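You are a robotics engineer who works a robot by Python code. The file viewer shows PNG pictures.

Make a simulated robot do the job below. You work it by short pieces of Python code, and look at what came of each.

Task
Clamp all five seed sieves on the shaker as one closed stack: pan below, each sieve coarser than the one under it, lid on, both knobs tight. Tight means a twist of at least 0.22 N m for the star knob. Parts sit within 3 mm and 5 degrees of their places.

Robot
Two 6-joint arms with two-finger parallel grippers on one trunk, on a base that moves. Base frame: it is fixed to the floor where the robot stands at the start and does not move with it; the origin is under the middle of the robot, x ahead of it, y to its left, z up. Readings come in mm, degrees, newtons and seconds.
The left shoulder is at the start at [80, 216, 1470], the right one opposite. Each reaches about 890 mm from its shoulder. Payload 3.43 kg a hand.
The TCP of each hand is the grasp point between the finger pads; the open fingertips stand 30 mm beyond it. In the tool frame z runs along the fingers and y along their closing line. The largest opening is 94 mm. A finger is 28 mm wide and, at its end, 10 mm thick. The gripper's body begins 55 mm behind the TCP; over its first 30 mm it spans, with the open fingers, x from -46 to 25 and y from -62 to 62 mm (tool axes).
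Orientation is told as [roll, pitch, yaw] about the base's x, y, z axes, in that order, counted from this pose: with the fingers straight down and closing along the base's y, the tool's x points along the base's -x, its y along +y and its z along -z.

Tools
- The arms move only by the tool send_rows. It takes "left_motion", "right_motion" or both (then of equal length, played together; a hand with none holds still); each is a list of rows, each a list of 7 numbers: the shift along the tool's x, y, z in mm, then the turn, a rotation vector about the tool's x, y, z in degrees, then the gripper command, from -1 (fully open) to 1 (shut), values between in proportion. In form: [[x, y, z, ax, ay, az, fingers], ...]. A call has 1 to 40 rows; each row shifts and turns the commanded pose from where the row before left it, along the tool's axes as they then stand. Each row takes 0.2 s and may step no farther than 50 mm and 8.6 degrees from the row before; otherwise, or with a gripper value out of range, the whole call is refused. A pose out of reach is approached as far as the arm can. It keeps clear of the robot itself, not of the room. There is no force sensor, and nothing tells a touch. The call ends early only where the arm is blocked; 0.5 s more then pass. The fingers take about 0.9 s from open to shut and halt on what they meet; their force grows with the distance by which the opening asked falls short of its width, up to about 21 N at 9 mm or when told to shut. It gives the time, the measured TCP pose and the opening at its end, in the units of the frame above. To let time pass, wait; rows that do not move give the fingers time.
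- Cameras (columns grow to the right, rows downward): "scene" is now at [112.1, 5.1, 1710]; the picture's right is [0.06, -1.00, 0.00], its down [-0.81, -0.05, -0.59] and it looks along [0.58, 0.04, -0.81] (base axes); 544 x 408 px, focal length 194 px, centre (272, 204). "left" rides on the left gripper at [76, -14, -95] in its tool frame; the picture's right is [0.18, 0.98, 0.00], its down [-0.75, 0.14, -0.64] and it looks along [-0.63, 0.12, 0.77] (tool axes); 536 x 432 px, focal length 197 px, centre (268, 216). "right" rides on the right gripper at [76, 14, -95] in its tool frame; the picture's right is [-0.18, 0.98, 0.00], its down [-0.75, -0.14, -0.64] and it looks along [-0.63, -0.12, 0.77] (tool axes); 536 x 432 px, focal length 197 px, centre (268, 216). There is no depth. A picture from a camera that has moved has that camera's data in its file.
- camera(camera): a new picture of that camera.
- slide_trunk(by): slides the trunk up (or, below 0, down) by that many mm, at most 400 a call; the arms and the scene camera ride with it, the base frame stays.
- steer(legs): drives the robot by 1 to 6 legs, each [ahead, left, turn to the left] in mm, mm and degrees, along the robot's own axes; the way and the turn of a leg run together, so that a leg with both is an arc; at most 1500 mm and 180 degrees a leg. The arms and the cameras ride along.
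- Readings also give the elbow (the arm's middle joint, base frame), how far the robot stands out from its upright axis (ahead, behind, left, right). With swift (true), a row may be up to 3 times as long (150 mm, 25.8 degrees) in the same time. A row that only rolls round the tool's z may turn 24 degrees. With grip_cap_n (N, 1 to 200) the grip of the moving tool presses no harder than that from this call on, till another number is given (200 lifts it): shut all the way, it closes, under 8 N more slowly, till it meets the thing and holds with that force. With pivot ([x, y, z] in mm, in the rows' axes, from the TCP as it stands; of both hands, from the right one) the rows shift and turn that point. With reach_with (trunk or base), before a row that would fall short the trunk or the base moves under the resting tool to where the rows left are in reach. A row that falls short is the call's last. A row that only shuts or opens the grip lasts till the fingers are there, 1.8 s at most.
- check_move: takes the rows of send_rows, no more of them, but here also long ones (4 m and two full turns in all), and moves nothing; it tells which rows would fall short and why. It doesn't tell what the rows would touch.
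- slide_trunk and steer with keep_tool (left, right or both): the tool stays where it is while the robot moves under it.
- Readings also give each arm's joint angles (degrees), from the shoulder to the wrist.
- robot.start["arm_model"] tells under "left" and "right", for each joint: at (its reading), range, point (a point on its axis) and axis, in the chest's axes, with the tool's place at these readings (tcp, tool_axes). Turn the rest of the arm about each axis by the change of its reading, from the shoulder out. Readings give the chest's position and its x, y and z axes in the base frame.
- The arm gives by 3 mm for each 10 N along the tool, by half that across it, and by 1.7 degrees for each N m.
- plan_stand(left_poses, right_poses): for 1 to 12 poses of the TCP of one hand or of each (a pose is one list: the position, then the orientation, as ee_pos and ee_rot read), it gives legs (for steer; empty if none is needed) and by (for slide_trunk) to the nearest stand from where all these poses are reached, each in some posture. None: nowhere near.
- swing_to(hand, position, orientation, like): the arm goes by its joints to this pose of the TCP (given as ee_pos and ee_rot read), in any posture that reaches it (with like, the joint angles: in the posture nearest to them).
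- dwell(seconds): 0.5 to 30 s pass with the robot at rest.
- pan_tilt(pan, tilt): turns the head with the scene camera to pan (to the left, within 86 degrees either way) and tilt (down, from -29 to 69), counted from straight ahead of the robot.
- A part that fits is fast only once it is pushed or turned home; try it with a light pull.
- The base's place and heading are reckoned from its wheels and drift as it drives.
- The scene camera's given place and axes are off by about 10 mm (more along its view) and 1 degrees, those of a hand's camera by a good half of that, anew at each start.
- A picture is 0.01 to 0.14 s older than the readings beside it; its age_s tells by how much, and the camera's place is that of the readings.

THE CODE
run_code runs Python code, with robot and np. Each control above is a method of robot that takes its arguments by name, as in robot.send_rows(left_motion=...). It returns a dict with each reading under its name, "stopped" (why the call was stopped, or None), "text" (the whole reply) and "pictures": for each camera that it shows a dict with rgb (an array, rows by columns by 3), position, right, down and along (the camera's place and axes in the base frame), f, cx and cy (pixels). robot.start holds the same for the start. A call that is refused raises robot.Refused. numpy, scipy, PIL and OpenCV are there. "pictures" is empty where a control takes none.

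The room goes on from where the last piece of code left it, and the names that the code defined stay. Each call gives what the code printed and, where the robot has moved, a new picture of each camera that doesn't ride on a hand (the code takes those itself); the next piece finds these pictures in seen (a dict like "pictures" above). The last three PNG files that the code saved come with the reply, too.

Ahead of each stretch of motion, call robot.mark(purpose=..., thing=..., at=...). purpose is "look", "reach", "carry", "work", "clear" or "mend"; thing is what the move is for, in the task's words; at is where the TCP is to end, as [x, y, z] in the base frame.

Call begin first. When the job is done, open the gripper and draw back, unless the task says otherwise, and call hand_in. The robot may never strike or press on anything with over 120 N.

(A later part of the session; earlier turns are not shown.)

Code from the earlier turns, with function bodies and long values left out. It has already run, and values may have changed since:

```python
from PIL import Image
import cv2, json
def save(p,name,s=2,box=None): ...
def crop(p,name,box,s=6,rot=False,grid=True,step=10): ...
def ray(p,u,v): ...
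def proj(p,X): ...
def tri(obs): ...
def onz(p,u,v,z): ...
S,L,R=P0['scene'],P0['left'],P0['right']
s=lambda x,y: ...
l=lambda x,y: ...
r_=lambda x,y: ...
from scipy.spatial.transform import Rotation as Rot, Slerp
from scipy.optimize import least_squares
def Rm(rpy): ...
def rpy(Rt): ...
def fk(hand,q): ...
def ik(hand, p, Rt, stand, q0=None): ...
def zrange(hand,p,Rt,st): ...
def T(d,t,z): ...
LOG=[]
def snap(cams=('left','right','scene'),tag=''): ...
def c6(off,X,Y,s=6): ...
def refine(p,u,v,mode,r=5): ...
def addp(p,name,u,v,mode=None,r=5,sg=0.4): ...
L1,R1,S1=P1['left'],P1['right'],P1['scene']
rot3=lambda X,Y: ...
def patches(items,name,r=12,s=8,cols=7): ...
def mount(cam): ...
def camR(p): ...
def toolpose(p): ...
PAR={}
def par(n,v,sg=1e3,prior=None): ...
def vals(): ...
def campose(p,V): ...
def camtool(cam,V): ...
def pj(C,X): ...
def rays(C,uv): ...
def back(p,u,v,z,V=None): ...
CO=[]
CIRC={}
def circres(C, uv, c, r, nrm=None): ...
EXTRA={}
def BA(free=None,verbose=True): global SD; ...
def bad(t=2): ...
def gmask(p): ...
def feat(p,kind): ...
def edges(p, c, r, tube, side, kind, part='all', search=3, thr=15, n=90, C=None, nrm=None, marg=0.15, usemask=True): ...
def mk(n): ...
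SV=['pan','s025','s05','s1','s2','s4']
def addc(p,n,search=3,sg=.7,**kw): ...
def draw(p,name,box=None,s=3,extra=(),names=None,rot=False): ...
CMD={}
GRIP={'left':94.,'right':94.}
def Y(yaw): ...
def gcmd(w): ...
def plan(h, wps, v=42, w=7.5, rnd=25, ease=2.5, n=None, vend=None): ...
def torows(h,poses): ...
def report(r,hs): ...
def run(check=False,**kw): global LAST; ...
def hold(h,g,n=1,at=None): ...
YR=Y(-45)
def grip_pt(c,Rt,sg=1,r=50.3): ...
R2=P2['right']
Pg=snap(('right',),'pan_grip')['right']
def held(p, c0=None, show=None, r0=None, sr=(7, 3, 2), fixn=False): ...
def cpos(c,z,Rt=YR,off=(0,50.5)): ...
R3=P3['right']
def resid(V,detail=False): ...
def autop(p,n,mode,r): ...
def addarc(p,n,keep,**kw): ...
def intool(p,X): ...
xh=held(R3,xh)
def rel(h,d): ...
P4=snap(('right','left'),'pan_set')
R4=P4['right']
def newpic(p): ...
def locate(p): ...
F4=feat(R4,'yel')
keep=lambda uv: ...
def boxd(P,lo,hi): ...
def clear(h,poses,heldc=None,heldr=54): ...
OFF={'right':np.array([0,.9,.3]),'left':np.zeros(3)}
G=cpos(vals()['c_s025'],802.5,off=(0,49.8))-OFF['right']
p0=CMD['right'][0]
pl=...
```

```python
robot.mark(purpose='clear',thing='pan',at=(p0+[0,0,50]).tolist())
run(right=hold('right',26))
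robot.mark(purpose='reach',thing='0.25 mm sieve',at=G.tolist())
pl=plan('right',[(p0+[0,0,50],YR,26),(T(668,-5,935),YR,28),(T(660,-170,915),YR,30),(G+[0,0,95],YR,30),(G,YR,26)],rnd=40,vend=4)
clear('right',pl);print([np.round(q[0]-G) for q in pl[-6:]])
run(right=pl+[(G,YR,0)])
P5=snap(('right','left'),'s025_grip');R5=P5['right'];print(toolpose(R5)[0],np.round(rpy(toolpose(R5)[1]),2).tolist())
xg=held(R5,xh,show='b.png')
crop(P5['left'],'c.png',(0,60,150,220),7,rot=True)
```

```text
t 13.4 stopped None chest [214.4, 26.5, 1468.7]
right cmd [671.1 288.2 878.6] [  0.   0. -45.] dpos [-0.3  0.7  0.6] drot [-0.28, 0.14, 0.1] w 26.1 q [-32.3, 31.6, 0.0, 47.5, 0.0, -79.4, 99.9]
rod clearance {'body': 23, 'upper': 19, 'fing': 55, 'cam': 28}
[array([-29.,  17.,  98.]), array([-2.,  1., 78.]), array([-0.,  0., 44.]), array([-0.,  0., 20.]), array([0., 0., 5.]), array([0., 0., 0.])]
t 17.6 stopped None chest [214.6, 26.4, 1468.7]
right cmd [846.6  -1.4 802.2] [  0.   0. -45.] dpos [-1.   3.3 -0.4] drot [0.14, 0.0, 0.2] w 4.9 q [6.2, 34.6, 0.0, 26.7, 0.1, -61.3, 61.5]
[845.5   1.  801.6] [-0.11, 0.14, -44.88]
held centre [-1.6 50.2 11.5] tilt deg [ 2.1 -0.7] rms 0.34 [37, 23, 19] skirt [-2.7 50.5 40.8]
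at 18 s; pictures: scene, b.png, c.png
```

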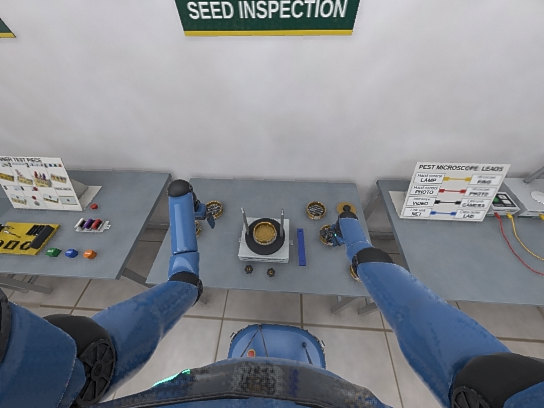

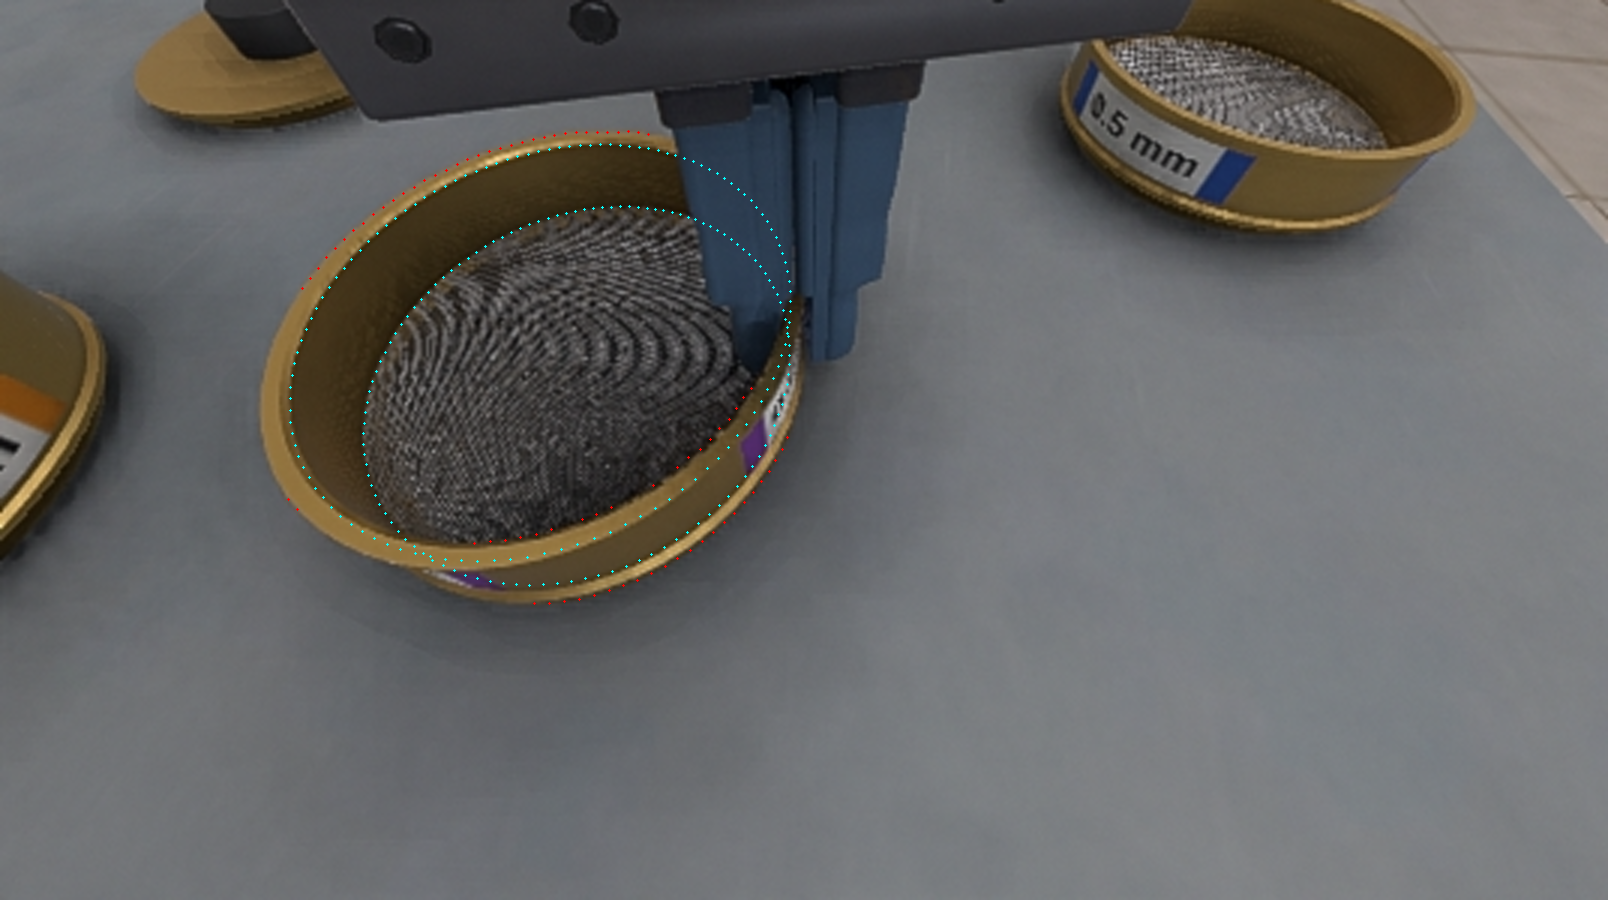

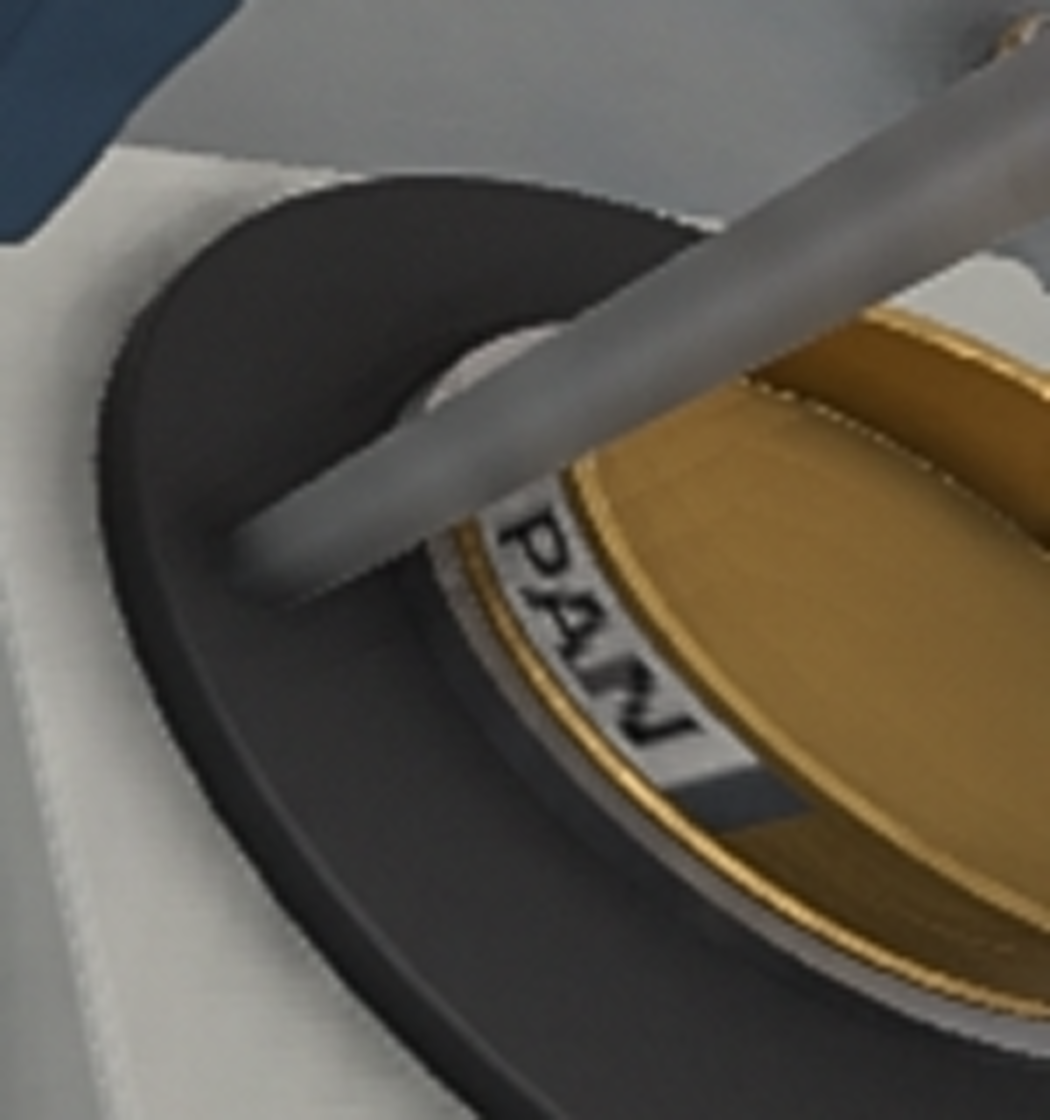

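```python
crop(R5,'a.png',(255,90,460,270),7)
crop(R5,'b.png',(470,90,536,230),9,rot=True)
crop(R4,'c.png',(255,80,460,270),7)
```

```text
at 18 s; pictures: a.png, b.png, c.png
```

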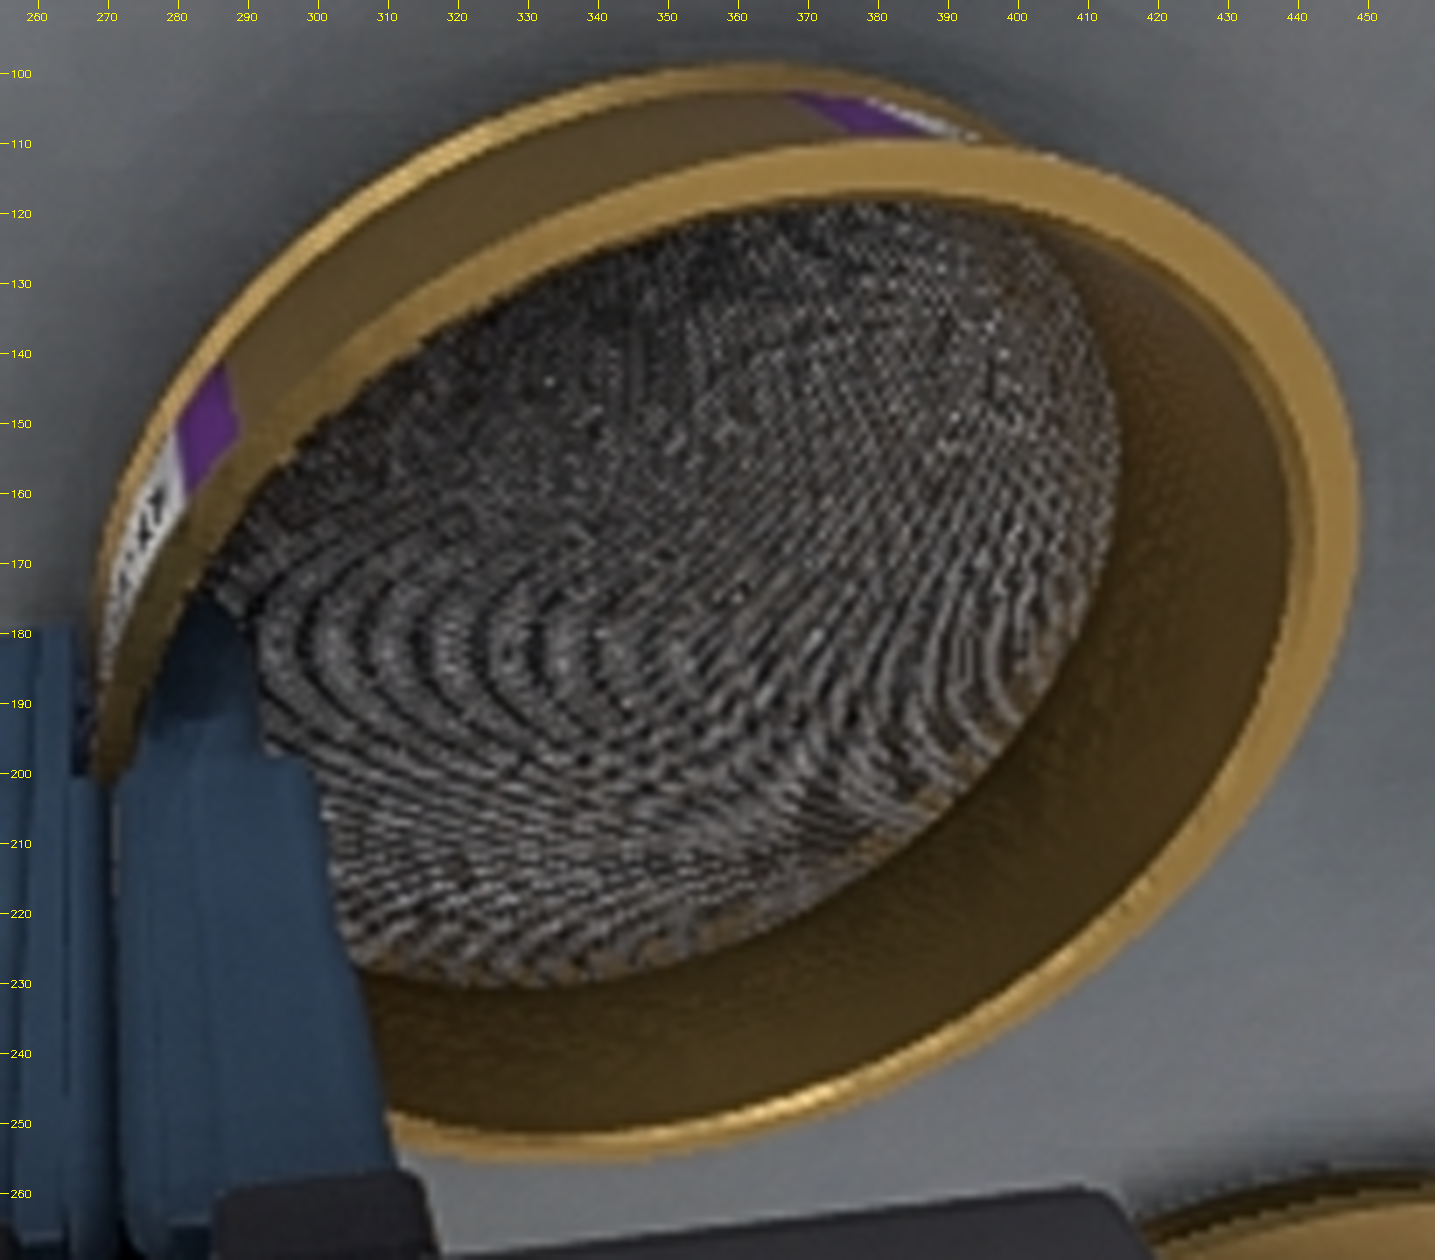

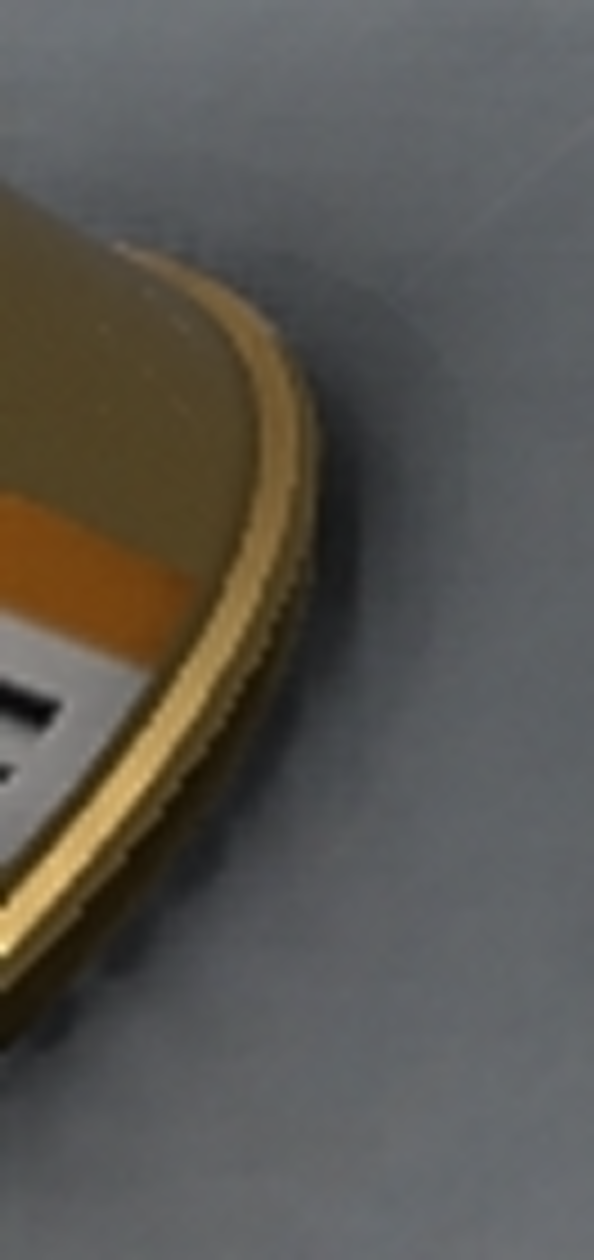

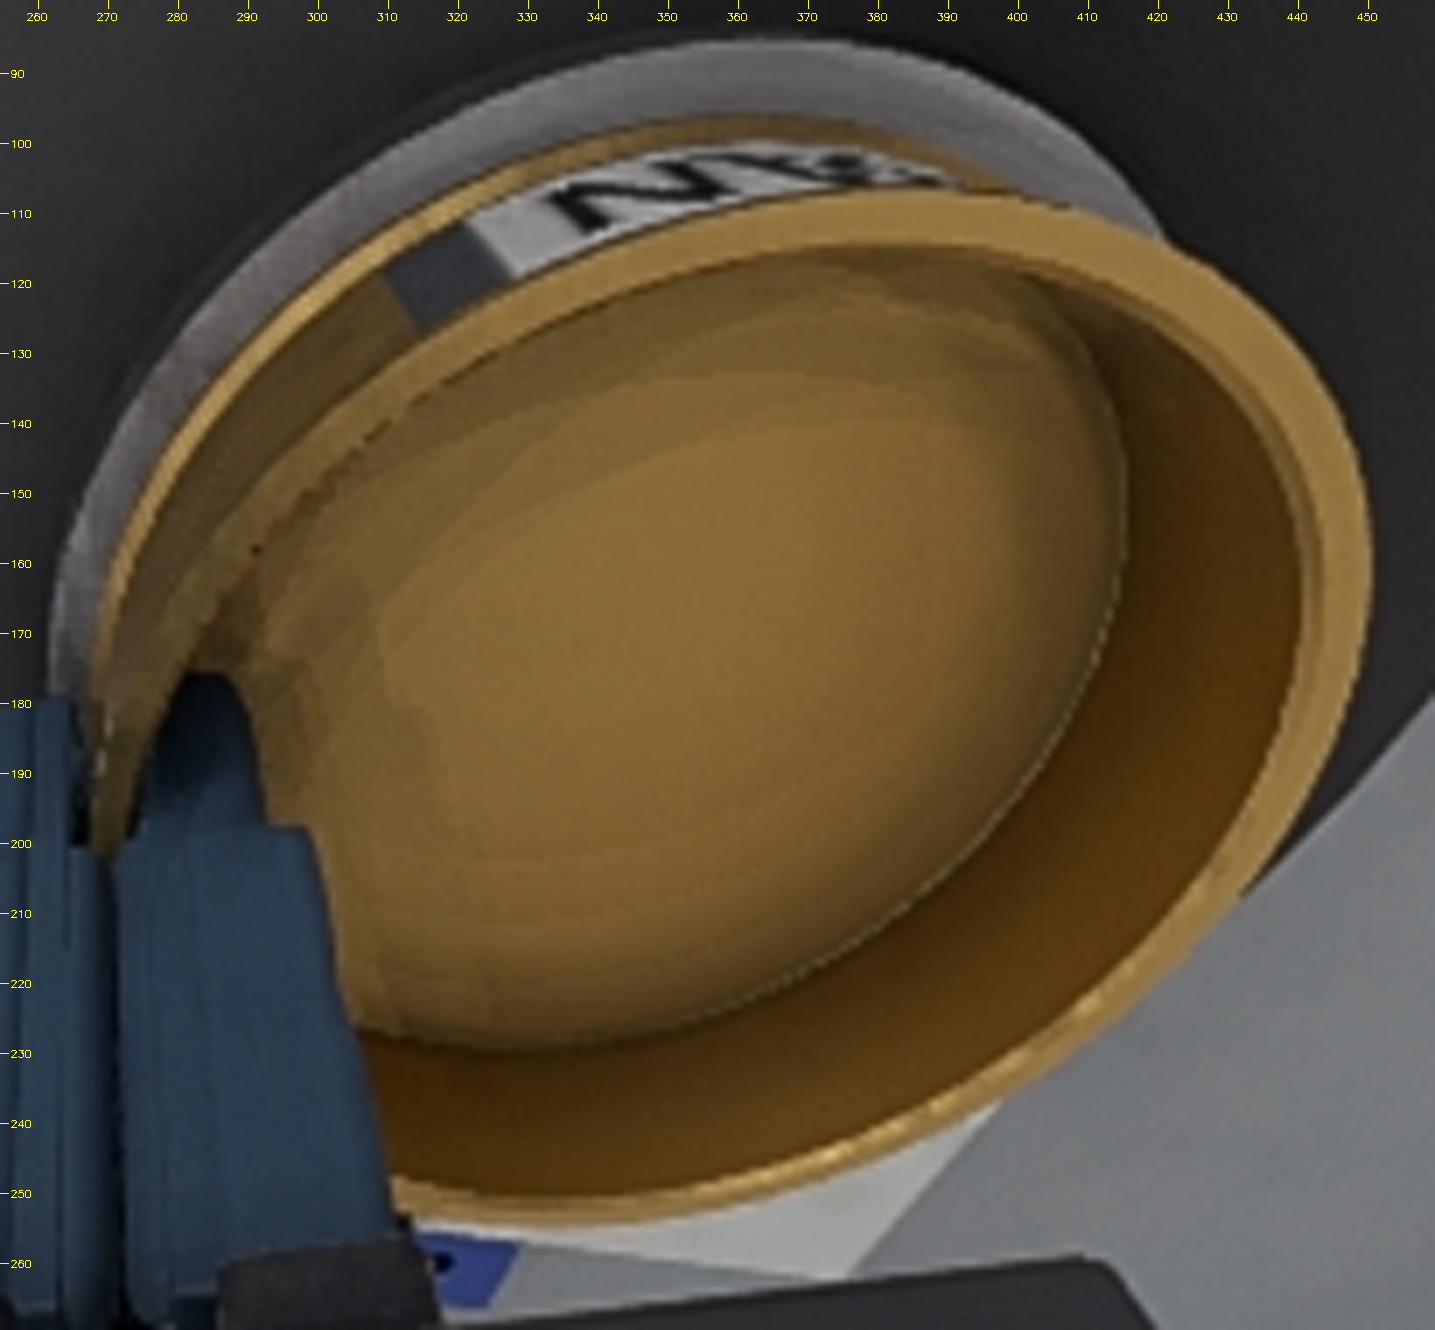

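```python
_feat=feat
def feat(p,kind):
    if kind=='rb':
        im=p['rgb'].astype(float);return im[...,0]-im[...,2]
    return _feat(p,kind)
par('rim',[53,49,793.5,53,767.5],[3,3,20,3,20]);par('bias',[0.,0.],.2)
E_=1e-6
def mk(n):
    CIRC[n+'_to']=lambda V:(np.r_[V['c_'+n],V['rim'][2]],V['rim'][0],E_)
    CIRC[n+'_ti']=lambda V:(np.r_[V['c_'+n],V['rim'][2]],V['rim'][1],-E_)
    CIRC[n+'_bo']=lambda V:(np.r_[V['c_'+n],V['rim'][4]],V['rim'][3],E_)
for n in SV: mk(n)
def addc(p,n,search=3,sg=.7,part=None,**kw):
    c,r,tb=CIRC[n](vals());suf=n.split('_')[1]
    a=list(dict(to=(1,'rb','all'),ti=(-1,'rb','near'),bo=(1,'rb','near'),o=(1,'lum','all'),i=(-1,'lum','near'),d=(1,'dark','far'))[suf])
    if part: a[2]=part
    uv=edges(p,c,r,tb,*a,search=search,**kw)
    CO[:]=[o for o in CO if not(o[0]==p['id'] and o[1]==n)]
    if len(uv)>4: CO.append((p['id'],n,uv,sg))
newpic(R5);par('c_h5',vals()['c_s025']);mk('h5');newpic(Pg);par('c_hg',vals()['c_pan']);mk('hg')
EXTRA['g']=lambda V:np.r_[V['c_h5']-V['c_s025'],V['c_hg']-V['c_pan']]/1.5
VIS={0:['pan','s1','s4'],1:['s05'],3:['s1','s4'],4:['pan','s05','s025','s2'],R2['id']:['pan','s025','s05'],R5['id']:['h5','s05'],Pg['id']:['hg','s025']}
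for sr in (3,2):
    for i,ns in VIS.items():
        for n in ns:
            for suf in ['to','ti','bo']:
                if not(n in('pan','hg') and suf=='ti'): addc(LOG[i],n+'_'+suf,sr,thr=18,part=('far' if (suf=='to' and i<5) else None),marg=(.35 if suf=='bo' else .15))
    BA(lambda k:k[:2] in('c_','pi') or k in('rim',),verbose=False)
BA();bad(1.1)
draw(R5,'a.png',rot=True);draw(R2,'b.png',rot=True)
```

```text
cost 217.8220263410383 2020
m_left [5.28, -4.07, 4.58, 0.02, 0.05, 0.46, -0.0, -0.16] +- [0.26, 0.55, 0.98, 0.13, 0.1, 0.08, 0.22, 0.14]
m_right [-3.52, -4.7, -1.61, -0.26, -0.14, 0.47, 0.04, -0.17] +- [0.25, 0.53, 1.01, 0.09, 0.09, 0.07, 0.22, 0.12]
m_scene [7.04, -5.63, 11.29, 0.6, -1.36, -0.01, -0.01, -0.01] +- [4.36, 4.84, 4.38, 0.28, 0.23, 0.2, 0.29, 0.29]
odo0 [0.95, 1.09, -0.2] +- [1.12, 1.52, 0.11]
g_pl [23.01, 47.1, -54.35] +- [0.88, 0.73, 0.98]
g_pu [23.13, 47.03, -73.21] +- [0.87, 0.72, 0.92]
g_s1 [23.66, 39.27, -63.11] +- [0.91, 0.64, 0.96]
g_s2 [23.65, 21.55, -63.12] +- [0.92, 0.36, 0.96]
g_tn [13.51, 47.42, 29.71] +- [0.27, 0.31, 0.69]
g_tf [-13.45, 47.36, 29.73] +- [0.28, 0.32, 0.69]
g_cc [14.48, 62.33, -52.65] +- [1.05, 0.98, 1.03]
p_tabL [655.54, 444.12, 761.61] +- [1.78, 1.08, 2.88]
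p_rodL [672.56, 398.34, 1061.82] +- [3.03, 2.44, 1.25]
p_bh2 [836.18, 181.39, 772.2] +- [1.31, 1.05, 1.32]
p_bh1 [687.79, 110.48, 772.23] +- [0.73, 0.68, 1.28]
p_rodR [737.7, 247.3, 1061.81] +- [1.75, 2.32, 1.21]
p_knL [536.74, 324.11, 780.02] +- [0.69, 0.66, 1.23]
p_tabR [758.12, 200.4, 761.59] +- [2.43, 2.28, 2.88]
p_cFR [706.29, -275.17, 756.9] +- [1.62, 2.45, 2.79]
p_cBR [1328.31, -4.03, 756.91] +- [8.33, 4.25, 2.82]
p_knR [571.47, 222.87, 780.03] +- [0.63, 0.62, 1.22]
p_cFL [265.99, 731.6, 756.91] +- [2.97, 4.5, 2.82]
p_cBL [892.14, 1005.7, 756.92] +- [4.77, 6.03, 2.81]
p_shR [737.64, 247.31, 1032.44] +- [1.75, 2.33, 1.35]
tz [756.91] +- [2.8]
c_pan [701.51, -1.98] +- [0.65, 0.62]
c_s05 [770.93, -153.3] +- [0.83, 0.91]
c_s025 [881.87, 34.42] +- [0.93, 0.69]
c_s2 [997.07, 152.08] +- [1.28, 0.91]
c_s1 [576.96, 715.99] +- [1.1, 1.14]
c_s4 [740.48, 685.62] +- [1.26, 1.13]
ring [706.99, 323.79, 842.49] +- [0.73, 0.55, 1.15]
rim [52.59, 49.47, 793.88, 53.11, 767.95] +- [0.19, 0.18, 1.15, 0.44, 1.24]
panz [0.0, 0.0] +- [0.01, 0.01]
ringr [58.4, 49.67] +- [0.19, 0.2]
pic0 [0.57, -0.21, -0.13, 0.01, -0.06, -0.02] +- [0.84, 0.84, 0.65, 0.07, 0.1, 0.1]
pic1 [0.13, -0.11, -0.39, -0.01, -0.01, -0.02] +- [0.87, 0.87, 0.78, 0.09, 0.1, 0.1]
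pic3 [-0.43, -0.56, 0.4, -0.07, 0.03, 0.11] +- [0.72, 0.81, 0.66, 0.09, 0.1, 0.1]
pic4 [-1.01, -0.12, 0.03, -0.0, 0.09, -0.07] +- [0.62, 0.72, 0.54, 0.08, 0.09, 0.07]
pic6 [0.39, 0.09, -0.65, -0.01, -0.05, -0.01] +- [0.57, 0.6, 0.55, 0.09, 0.09, 0.09]
bias [0.5, 0.53] +- [0.07, 0.07]
pic8 [-0.3, -0.72, 0.8, -0.03, 0.0, 0.04] +- [0.57, 0.6, 0.61, 0.1, 0.11, 0.09]
pic10 [0.54, 1.46, 1.31, -0.01, 0.01, -0.0] +- [0.55, 0.59, 0.66, 0.11, 0.11, 0.1]
pic12 [-0.18, -0.72, -0.27, 0.01, -0.04, -0.02] +- [0.74, 0.68, 0.54, 0.09, 0.09, 0.11]
c_h5 [881.42, 34.61] +- [0.96, 0.78]
pic7 [0.01, 0.67, -1.12, 0.08, -0.04, 0.04] +- [0.78, 0.67, 0.62, 0.11, 0.1, 0.11]
c_hg [703.17, -2.11] +- [0.76, 0.74]
('g', 'left', 'cc', 1) [0.2 1.9]
('c', 6, 's05_to') [0.3 1.8 1.5 0.9 0.8]
at 18 s; pictures: a.png, b.png
```

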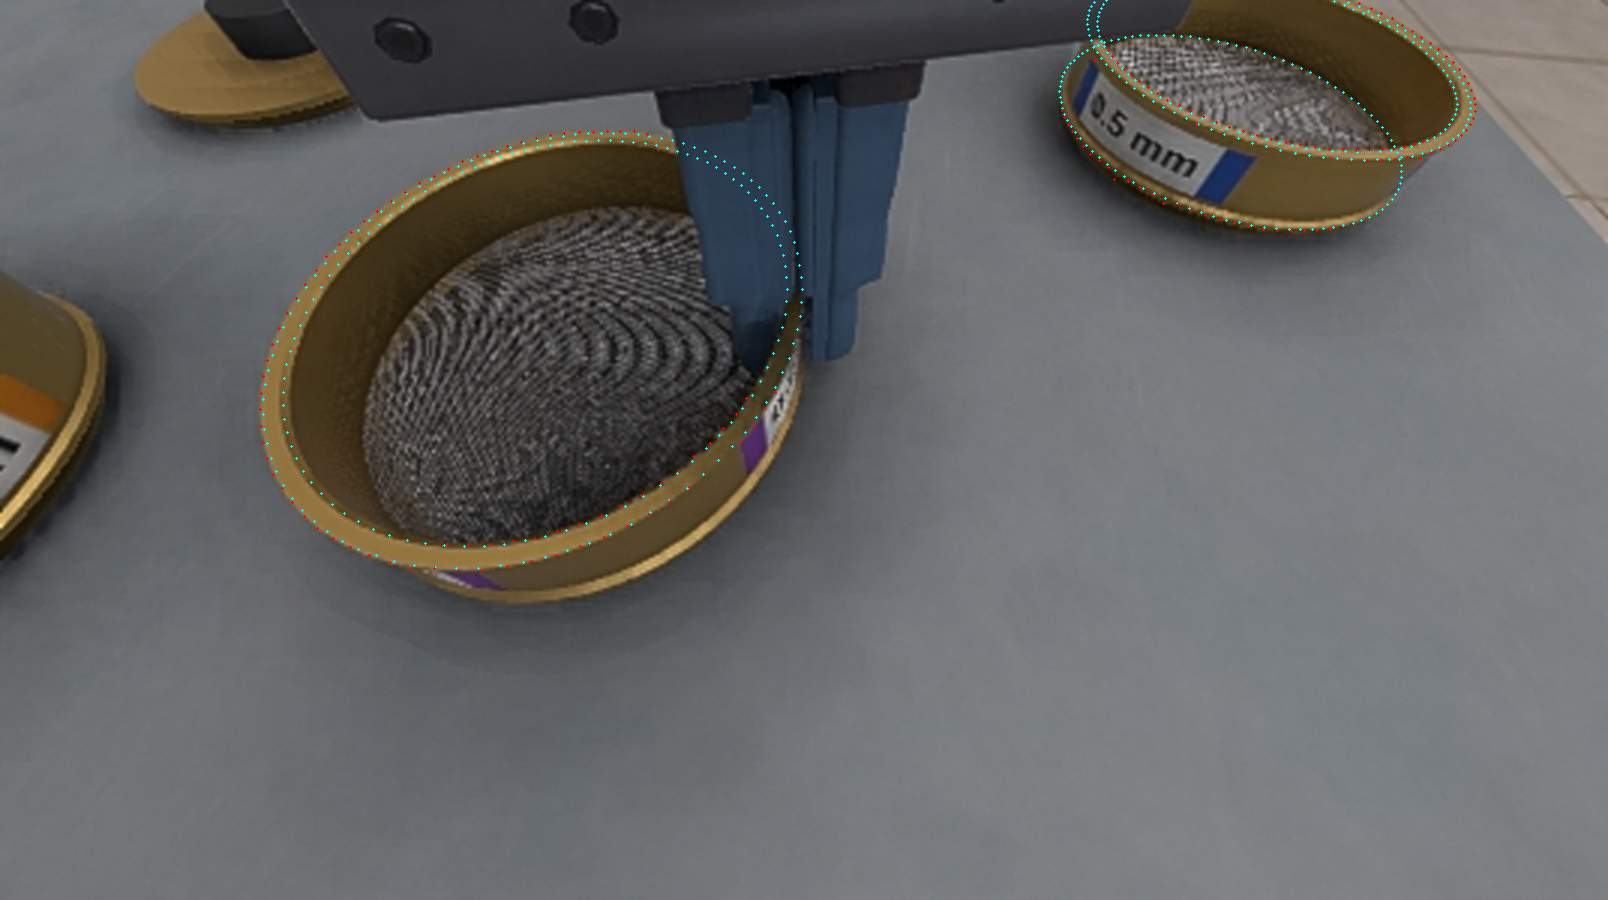

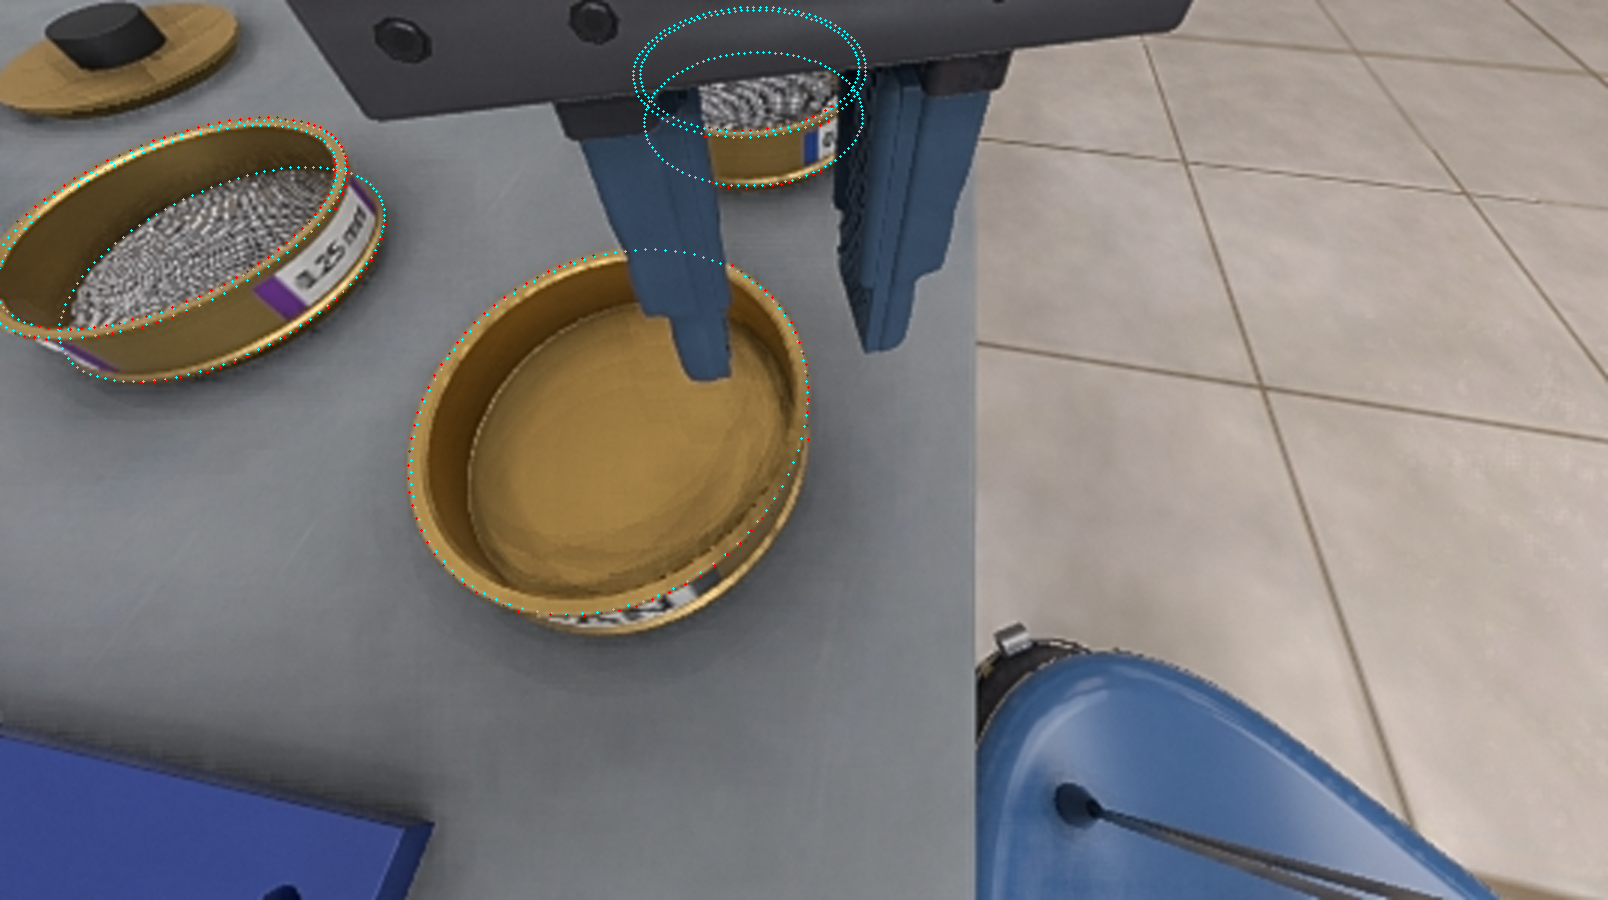

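```python
def held(p,x0=None,show=None,sr=(5,2.5,2),pan=False,prior=3):
    V=vals();C=camtool(p['cam'],V);x=np.array([0,49.8,8,0,0] if x0 is None else x0,float);ro,ri,zt,rb,zb=V['rim'];B=V['bias'][1]
    def geo(x):
        n=np.array([x[3],x[4],-1.]);n/=np.linalg.norm(n);return x[:3],n
    for s_ in sr:
        c,n=geo(x)
        E=[(edges(p,c,ro,0,1,'rb','all',s_,thr=18,C=C,nrm=n,n=150),ro,1)]
        if not pan: E.append((edges(p,c,ri,0,-1,'rb','near',s_,thr=18,C=C,nrm=n,n=150),ri,-1))
        def f(x):
            c,n=geo(x);o=[]
            for uv,rr,sg in E:
                if len(uv): d,L_=circres(C,uv,c,rr,n);o.append(d*197/L_-sg*B)
            return np.r_[np.concatenate(o),x[3:]*prior]
        o=least_squares(f,x,loss='soft_l1',f_scale=.4);x=o.x
    c,n=geo(x)
    print('held top',c,'tilt',np.degrees(x[3:]),'rms',round(np.sqrt((o.fun**2).mean()),2),[len(e[0]) for e in E],'flange',c-28*n,'skirt',c-35*n)
    if show:
        s=3;im=cv2.resize(p['rgb'][:300],None,fx=s,fy=s,interpolation=cv2.INTER_CUBIC)
        Q=Rot.align_vectors([n],[[0,0,1]])[0].as_matrix();a=np.linspace(0,2*np.pi,120);e=np.c_[np.cos(a),np.sin(a),0*a]@Q.T
        for X in (c+ro*e,c-(zt-zb)*n+rb*e):
            for q in (pj(C,X)+.5)*s-.5: cv2.circle(im,(int(round(q[0])),int(round(q[1]))),1,(0,255,255),-1)
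        for e_ in E:
            for q in (e_[0]+.5)*s-.5: cv2.circle(im,(int(round(q[0])),int(round(q[1]))),1,(255,0,0),-1)
        Image.fromarray(im[::-1,::-1]).save(show)
    return x
for p in (Pg,R3,R4): held(p,pan=True)
xg=held(R5)
ring=vals()['ring'];STK=[870.]
def toppath(h,Rt,x,ztop,off,hov=30):
    return cpos(ring,ztop+28+x[2]+hov,Rt,off=x[:2])-off
H0=toppath('right',YR,xg,870,OFF['right'])
z=H0[2]
pl=plan('right',[(CMD['right'][0]+[0,0,70],YR,0),(cpos(T(690,-190,0),z),YR,0),(cpos(T(665,-40,0),z+8),YR,0),(cpos(T(720,20,0),z+5),YR,0),(H0,YR,0)],rnd=50)
clear('right',pl,xg[:2])
robot.mark(purpose='carry',thing='0.25 mm sieve',at=(H0-[0,0,30]).tolist())
r=run(right=pl)
P6=snap(('right','left'),'s025_hover');R6=P6['right']
xh=held(R6,xg,show='b.png')
```

```text
held top [ 0.2 49.4  6.3] tilt [-0.5 -0.1] rms 0.1 [96] flange [ 0.4 49.4 34.3] skirt [ 0.5 49.5 41.3]
held top [-0. 50.  7.] tilt [-0.1  0.2] rms 0.13 [99] flange [ 0.  49.9 35. ] skirt [ 0.  49.8 42. ]
held top [ 0.3 49.4  6.2] tilt [-0.7  0.2] rms 0.2 [98] flange [ 0.7 49.3 34.2] skirt [ 0.7 49.3 41.2]
held top [-1.3 49.7  7.4] tilt [ 0.  -0.1] rms 0.19 [103, 29] flange [-1.3 49.8 35.4] skirt [-1.3 49.8 42.4]
rod clearance {'body': 23, 'upper': 19, 'fing': 55, 'cam': 27, 'held': 20}
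t 21.3 stopped None chest [214.5, 26.5, 1468.7]
right cmd [670.9 288.6 935.1] [  0.   0. -45.] dpos [ 0.2  2.3 -0.4] drot [0.07, 0.07, 0.2] w 4.7 q [-32.2, 29.1, 0.0, 62.2, 0.1, -91.4, 99.9]
held top [-1.3 49.7  7.5] tilt [0.1 0.1] rms 0.24 [102, 25] flange [-1.3 49.7 35.5] skirt [-1.3 49.7 42.5]
at 21 s; pictures: scene, b.png
```

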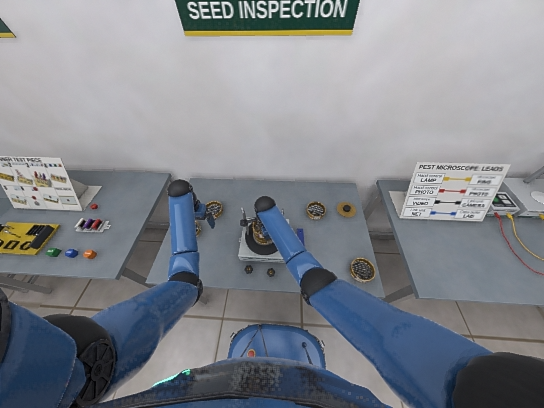

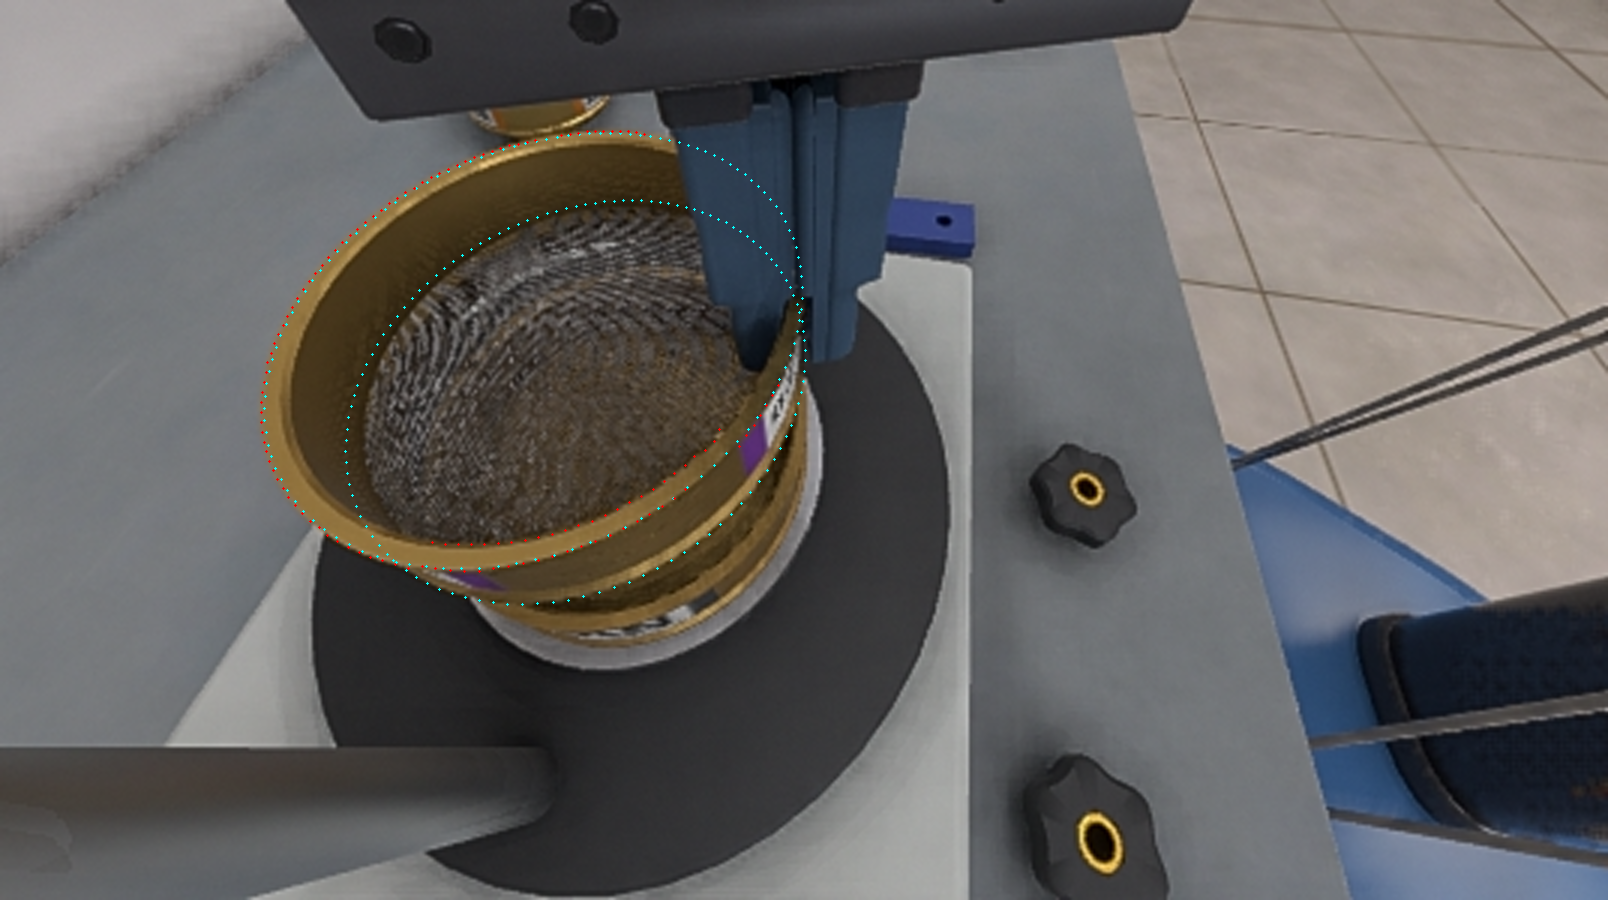

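```python
V=vals()
print([np.linalg.norm(back(R6,*rot3(*q),833)[:2]-ring[:2]) for q in [(950,500),(312,620),(600,895)]])
par('plat',[103,833],[5,5]);CIRC['plat_d']=lambda V:(np.r_[V['ring'][:2],V['plat'][1]],V['plat'][0],0)
def notyel(p,r=2,t=15):
    F=feat(p,'yel');return lambda uv:np.array([F[max(0,int(v)-r):int(v)+r+1,max(0,int(u)-r):int(u)+r+1].max()<t for u,v in uv])
def inimg(p,n,m=14):
    C=campose(p,vals());X=vals()['p_'+n];u,v=pj(C,X)[0]
    return (X-C[0])@C[1][:,2]>0 and m<u<536-m and m<v<300 and not gmask(p)[max(0,int(v)-4):int(v)+5,max(0,int(u)-4):int(u)+5].any()
def landmarks(p,pts=('knR','knL','bh1'),ringv=True):
    newpic(p)
    for n in pts:
        if inimg(p,n):
            C=campose(p,vals());X=vals()['p_'+n];sc=197/((X-C[0])@C[1][:,2]);u,v=pj(C,X)[0];k=np.hypot(1,np.hypot(u-268,v-216)/197)
            autop(p,n,'brass' if n[0]=='k' else 'hole',int((7*sc*k if n[0]=='k' else 4*sc*k)+2.5))
    for sr in (4,2):
        addarc(p,'plat_d',notyel(p),thr=35,search=sr,marg=.05)
        if ringv: addarc(p,'ring_o',notyel(p),thr=40,search=sr)
        locate(p)
def mktop(n,z):
    par('t_'+n,np.r_[vals()['ring'][:2],z],[1.5,1.5,1.5])
    CIRC[n+'_to']=lambda V:(V['t_'+n],V['rim'][0],E_);CIRC[n+'_ti']=lambda V:(V['t_'+n],V['rim'][1],-E_)
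def outside_held(p,x):
    V=vals();C=camtool(p['cam'],V);return lambda uv:circres(C,uv,x[:3]+[0,0,27],V['rim'][3])[0]>1.5
for p in (R1,L1,L,R3,R4):
    addarc(p,'plat_d',notyel(p),thr=35,search=5,marg=.05)
BA(lambda k:k=='plat');
for p in (R1,L1,L,R3,R4):
    addarc(p,'plat_d',notyel(p),thr=35,search=2,marg=.05)
landmarks(R6);mktop('k0',870)
def seetop(p,n,x,sr=(2.5,1.5)):
    for s_ in sr:
        addarc(p,n+'_to',outside_held(p,x),thr=14,search=s_,part='near',marg=-.05,n=150)
        addarc(p,n+'_ti',outside_held(p,x),thr=14,search=s_,marg=.05,n=150)
        BA(lambda k:k in('t_'+n,'pic%d'%p['id']),verbose=False)
    print(n,vals()['t_'+n],SD['t_'+n],'in tool',intool(p,vals()['t_'+n]),'ring axis in tool',intool(p,np.r_[vals()['ring'][:2],vals()['t_'+n][2]]))
seetop(R6,'k0',xh)
BA(verbose=False);bad(1.1);print({k:vals()[k] for k in ['ring','plat','t_k0','m_right']})
print(intool(R6,vals()['t_k0']),intool(R6,vals()['ring']));xh=held(R6,xh)
draw(R6,'a.png',box=(200,0,460,200),s=6,rot=True)
```

```text
[np.float64(100.12573964662624), np.float64(97.80023976159633), np.float64(99.05168435359487)]
cost 197.83539099361002 1980
plat [99.88, 832.02] +- [0.17, 0.3]
knR [-0.2  0.2]
knL [-0.1  0.6]
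bh1 [-0.4 -0.2]
pic corr [-0.07, 0.6, 1.1, 0.02, -0.09, 0.03] [0.33, 0.38, 0.3, 0.09, 0.08, 0.07]
pic corr [-0.0, 0.6, 0.99, 0.02, -0.06, 0.03] [0.33, 0.38, 0.3, 0.09, 0.08, 0.07]
Traceback (most recent call last):
  File "code24", line 37, in <module>
    seetop(R6,'k0',xh)
    ~~~~~~^^^^^^^^^^^^
  File "code24", line 33, in seetop
    addarc(p,n+'_to',outside_held(p,x),thr=14,search=s_,part='near',marg=-.05,n=150)
    ~~~~~~^^^^^^^^^^^^^^^^^^^^^^^^^^^^^^^^^^^^^^^^^^^^^^^^^^^^^^^^^^^^^^^^^^^^^^^^^^
TypeError: addarc() got multiple values for argument 'n'
at 21 s; pictures: none, as the robot has not moved
```

```python
def addc(p,nm,search=3,sg=.7,part=None,**kw):
    c,r,tb=CIRC[nm](vals());suf=nm.split('_')[1]
    a=list(dict(to=(1,'rb','all'),ti=(-1,'rb','near'),bo=(1,'rb','near'),o=(1,'lum','all'),i=(-1,'lum','near'),d=(1,'dark','far'))[suf])
    if part: a[2]=part
    uv=edges(p,c,r,tb,*a,search=search,**kw)
    CO[:]=[o for o in CO if not(o[0]==p['id'] and o[1]==nm)]
    if len(uv)>4: CO.append((p['id'],nm,uv,sg))
def addarc(p,nm,keep,**kw):
    addc(p,nm,**kw)
    if CO and CO[-1][0]==p['id'] and CO[-1][1]==nm:
        i,n,uv,s_=CO.pop();uv=uv[keep(uv)]
        if len(uv)>3: CO.append((i,n,uv,s_))
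seetop(R6,'k0',xh)
BA(verbose=False);bad(1.1);print({k:np.round(vals()[k],2).tolist() for k in ['ring','plat','t_k0','m_right']})
print(intool(R6,vals()['t_k0']),intool(R6,vals()['ring']));xh=held(R6,xh)
draw(R6,'a.png',box=(200,0,460,200),s=6,rot=True)
```

```text
k0 [706.5 324.  868.1] [0.3 0.2 1. ] in tool [-1.1 49.  67.7] ring axis in tool [-1.6 49.2 67.7]
('g', 'left', 'cc', 1) [0.2 2. ]
('c', 6, 's05_to') [0.4 1.9 1.6 1.  0.9]
{'ring': [706.87, 323.71, 842.96], 'plat': [99.96, 832.31], 't_k0': [706.35, 323.96, 868.85], 'm_right': [-3.49, -4.53, -2.02, -0.27, -0.15, 0.47, 0.01, -0.16]}
[-0.9 49.  66.9] [-1.5 49.2 92.8]
held top [-1.  49.6  6.6] tilt [-0.1  0.2] rms 0.18 [102, 24] flange [-0.9 49.5 34.6] skirt [-0.9 49.5 41.6]
at 21 s; pictures: a.png
```

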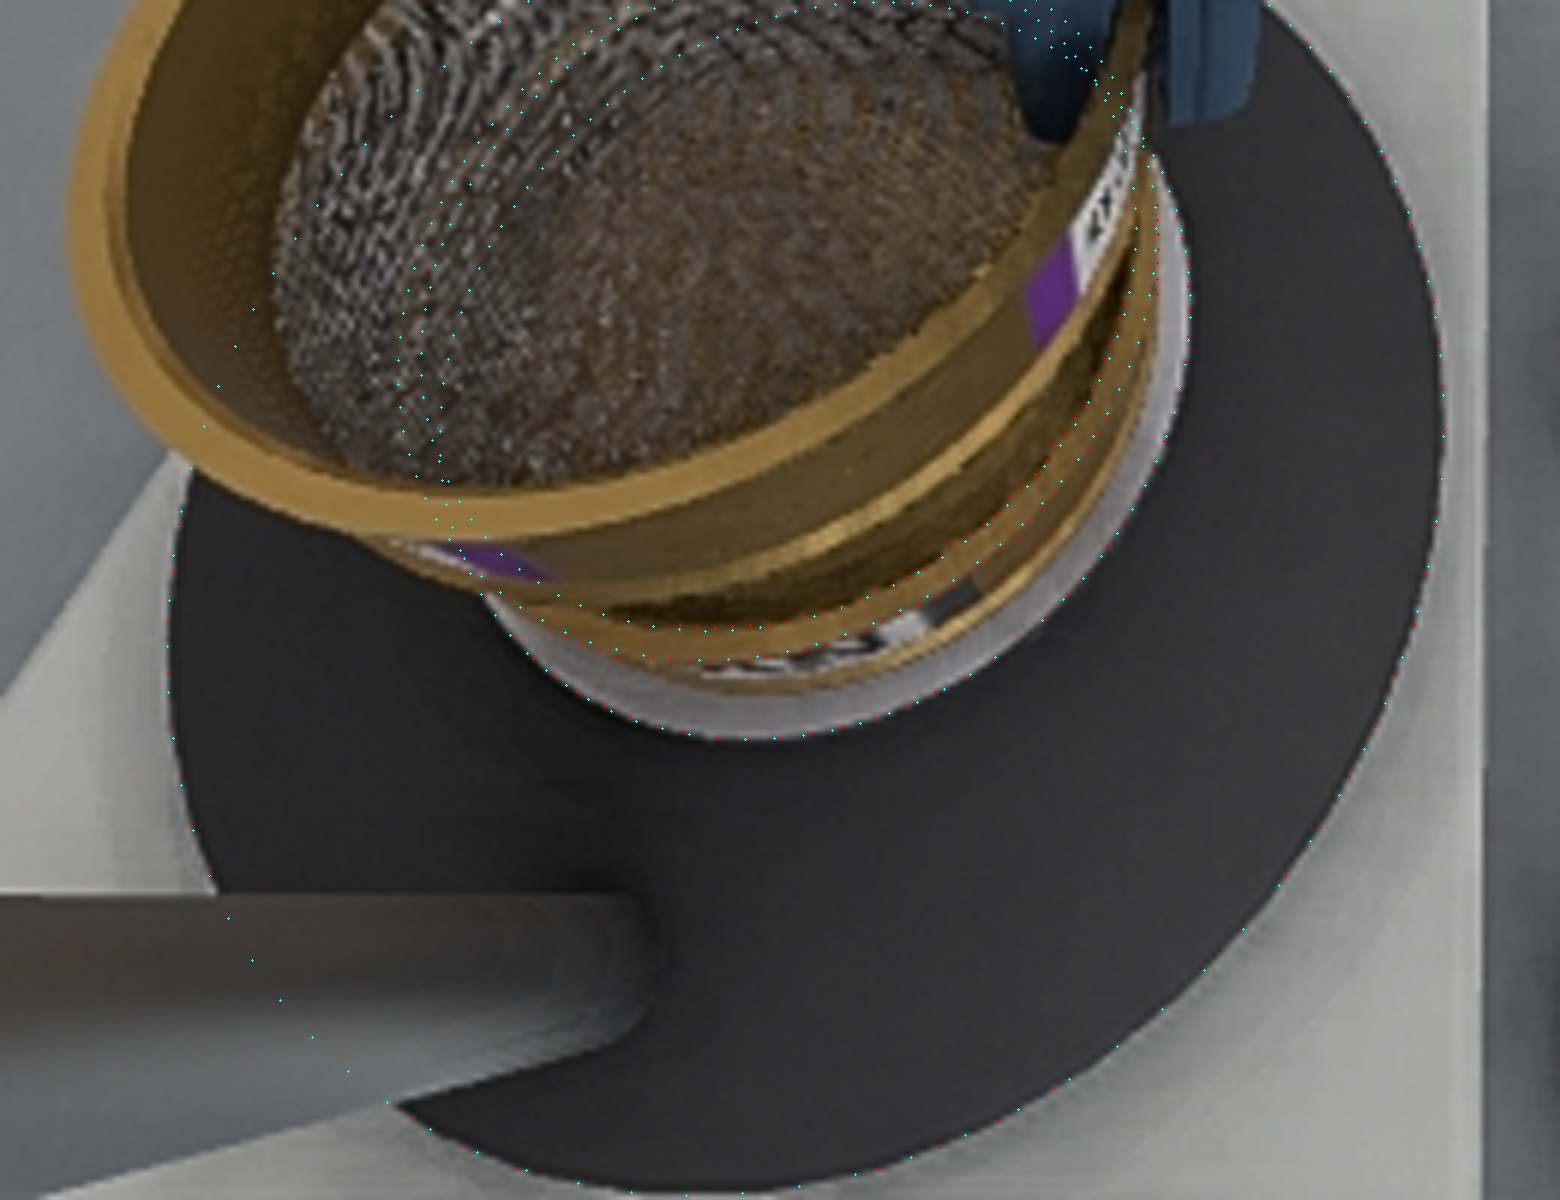

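```python
def lower(h,dx,dy,dz,thing):
    robot.mark(purpose='carry',thing=thing,at=rel(h,[dx,dy,dz]).tolist())
    return run(**{h:plan(h,[(rel(h,[dx,dy,dz*.45]),None,None),(rel(h,[dx,dy,dz]),None,None)],v=13,rnd=6,ease=1.5,vend=2.5)})
lower('right',0,-.5,34.3,'0.25 mm sieve')
P7=snap(('right','left'),'s025_set');R7=P7['right']
xs=held(R7,xh,show='b.png');landmarks(R7);print('pan top in tool',intool(R7,vals()['t_k0']))
crop(P7['left'],'c.png',(0,60,150,220),7,rot=True)
```

```text
t 22.6 stopped None chest [211.3, 26.0, 1469.9]
right cmd [670.5 288.3 900.8] [  0.   0. -45.] dpos [0.6 0.9 5.5] drot [0.21, -0.07, 0.2] w 4.6 q [-32.2, 30.1, 0.0, 54.9, 0.1, -84.9, 99.8]
held top [-0.9 49.6  6.4] tilt [-0.2  0.2] rms 0.18 [104, 29] flange [-0.9 49.5 34.4] skirt [-0.8 49.5 41.4]
knR [-1.2 -0.8]
knL [-1.7 -1.8]
bh1 [-0.8 -0.4]
pic corr [1.24, 0.04, -0.03, -0.04, -0.03, 0.04] [0.28, 0.33, 0.27, 0.09, 0.09, 0.07]
pic corr [1.25, 0.03, -0.04, -0.04, -0.03, 0.04] [0.28, 0.33, 0.26, 0.09, 0.09, 0.07]
pan top in tool [-0.6 49.  37. ]
at 23 s; pictures: scene, b.png, c.png
```

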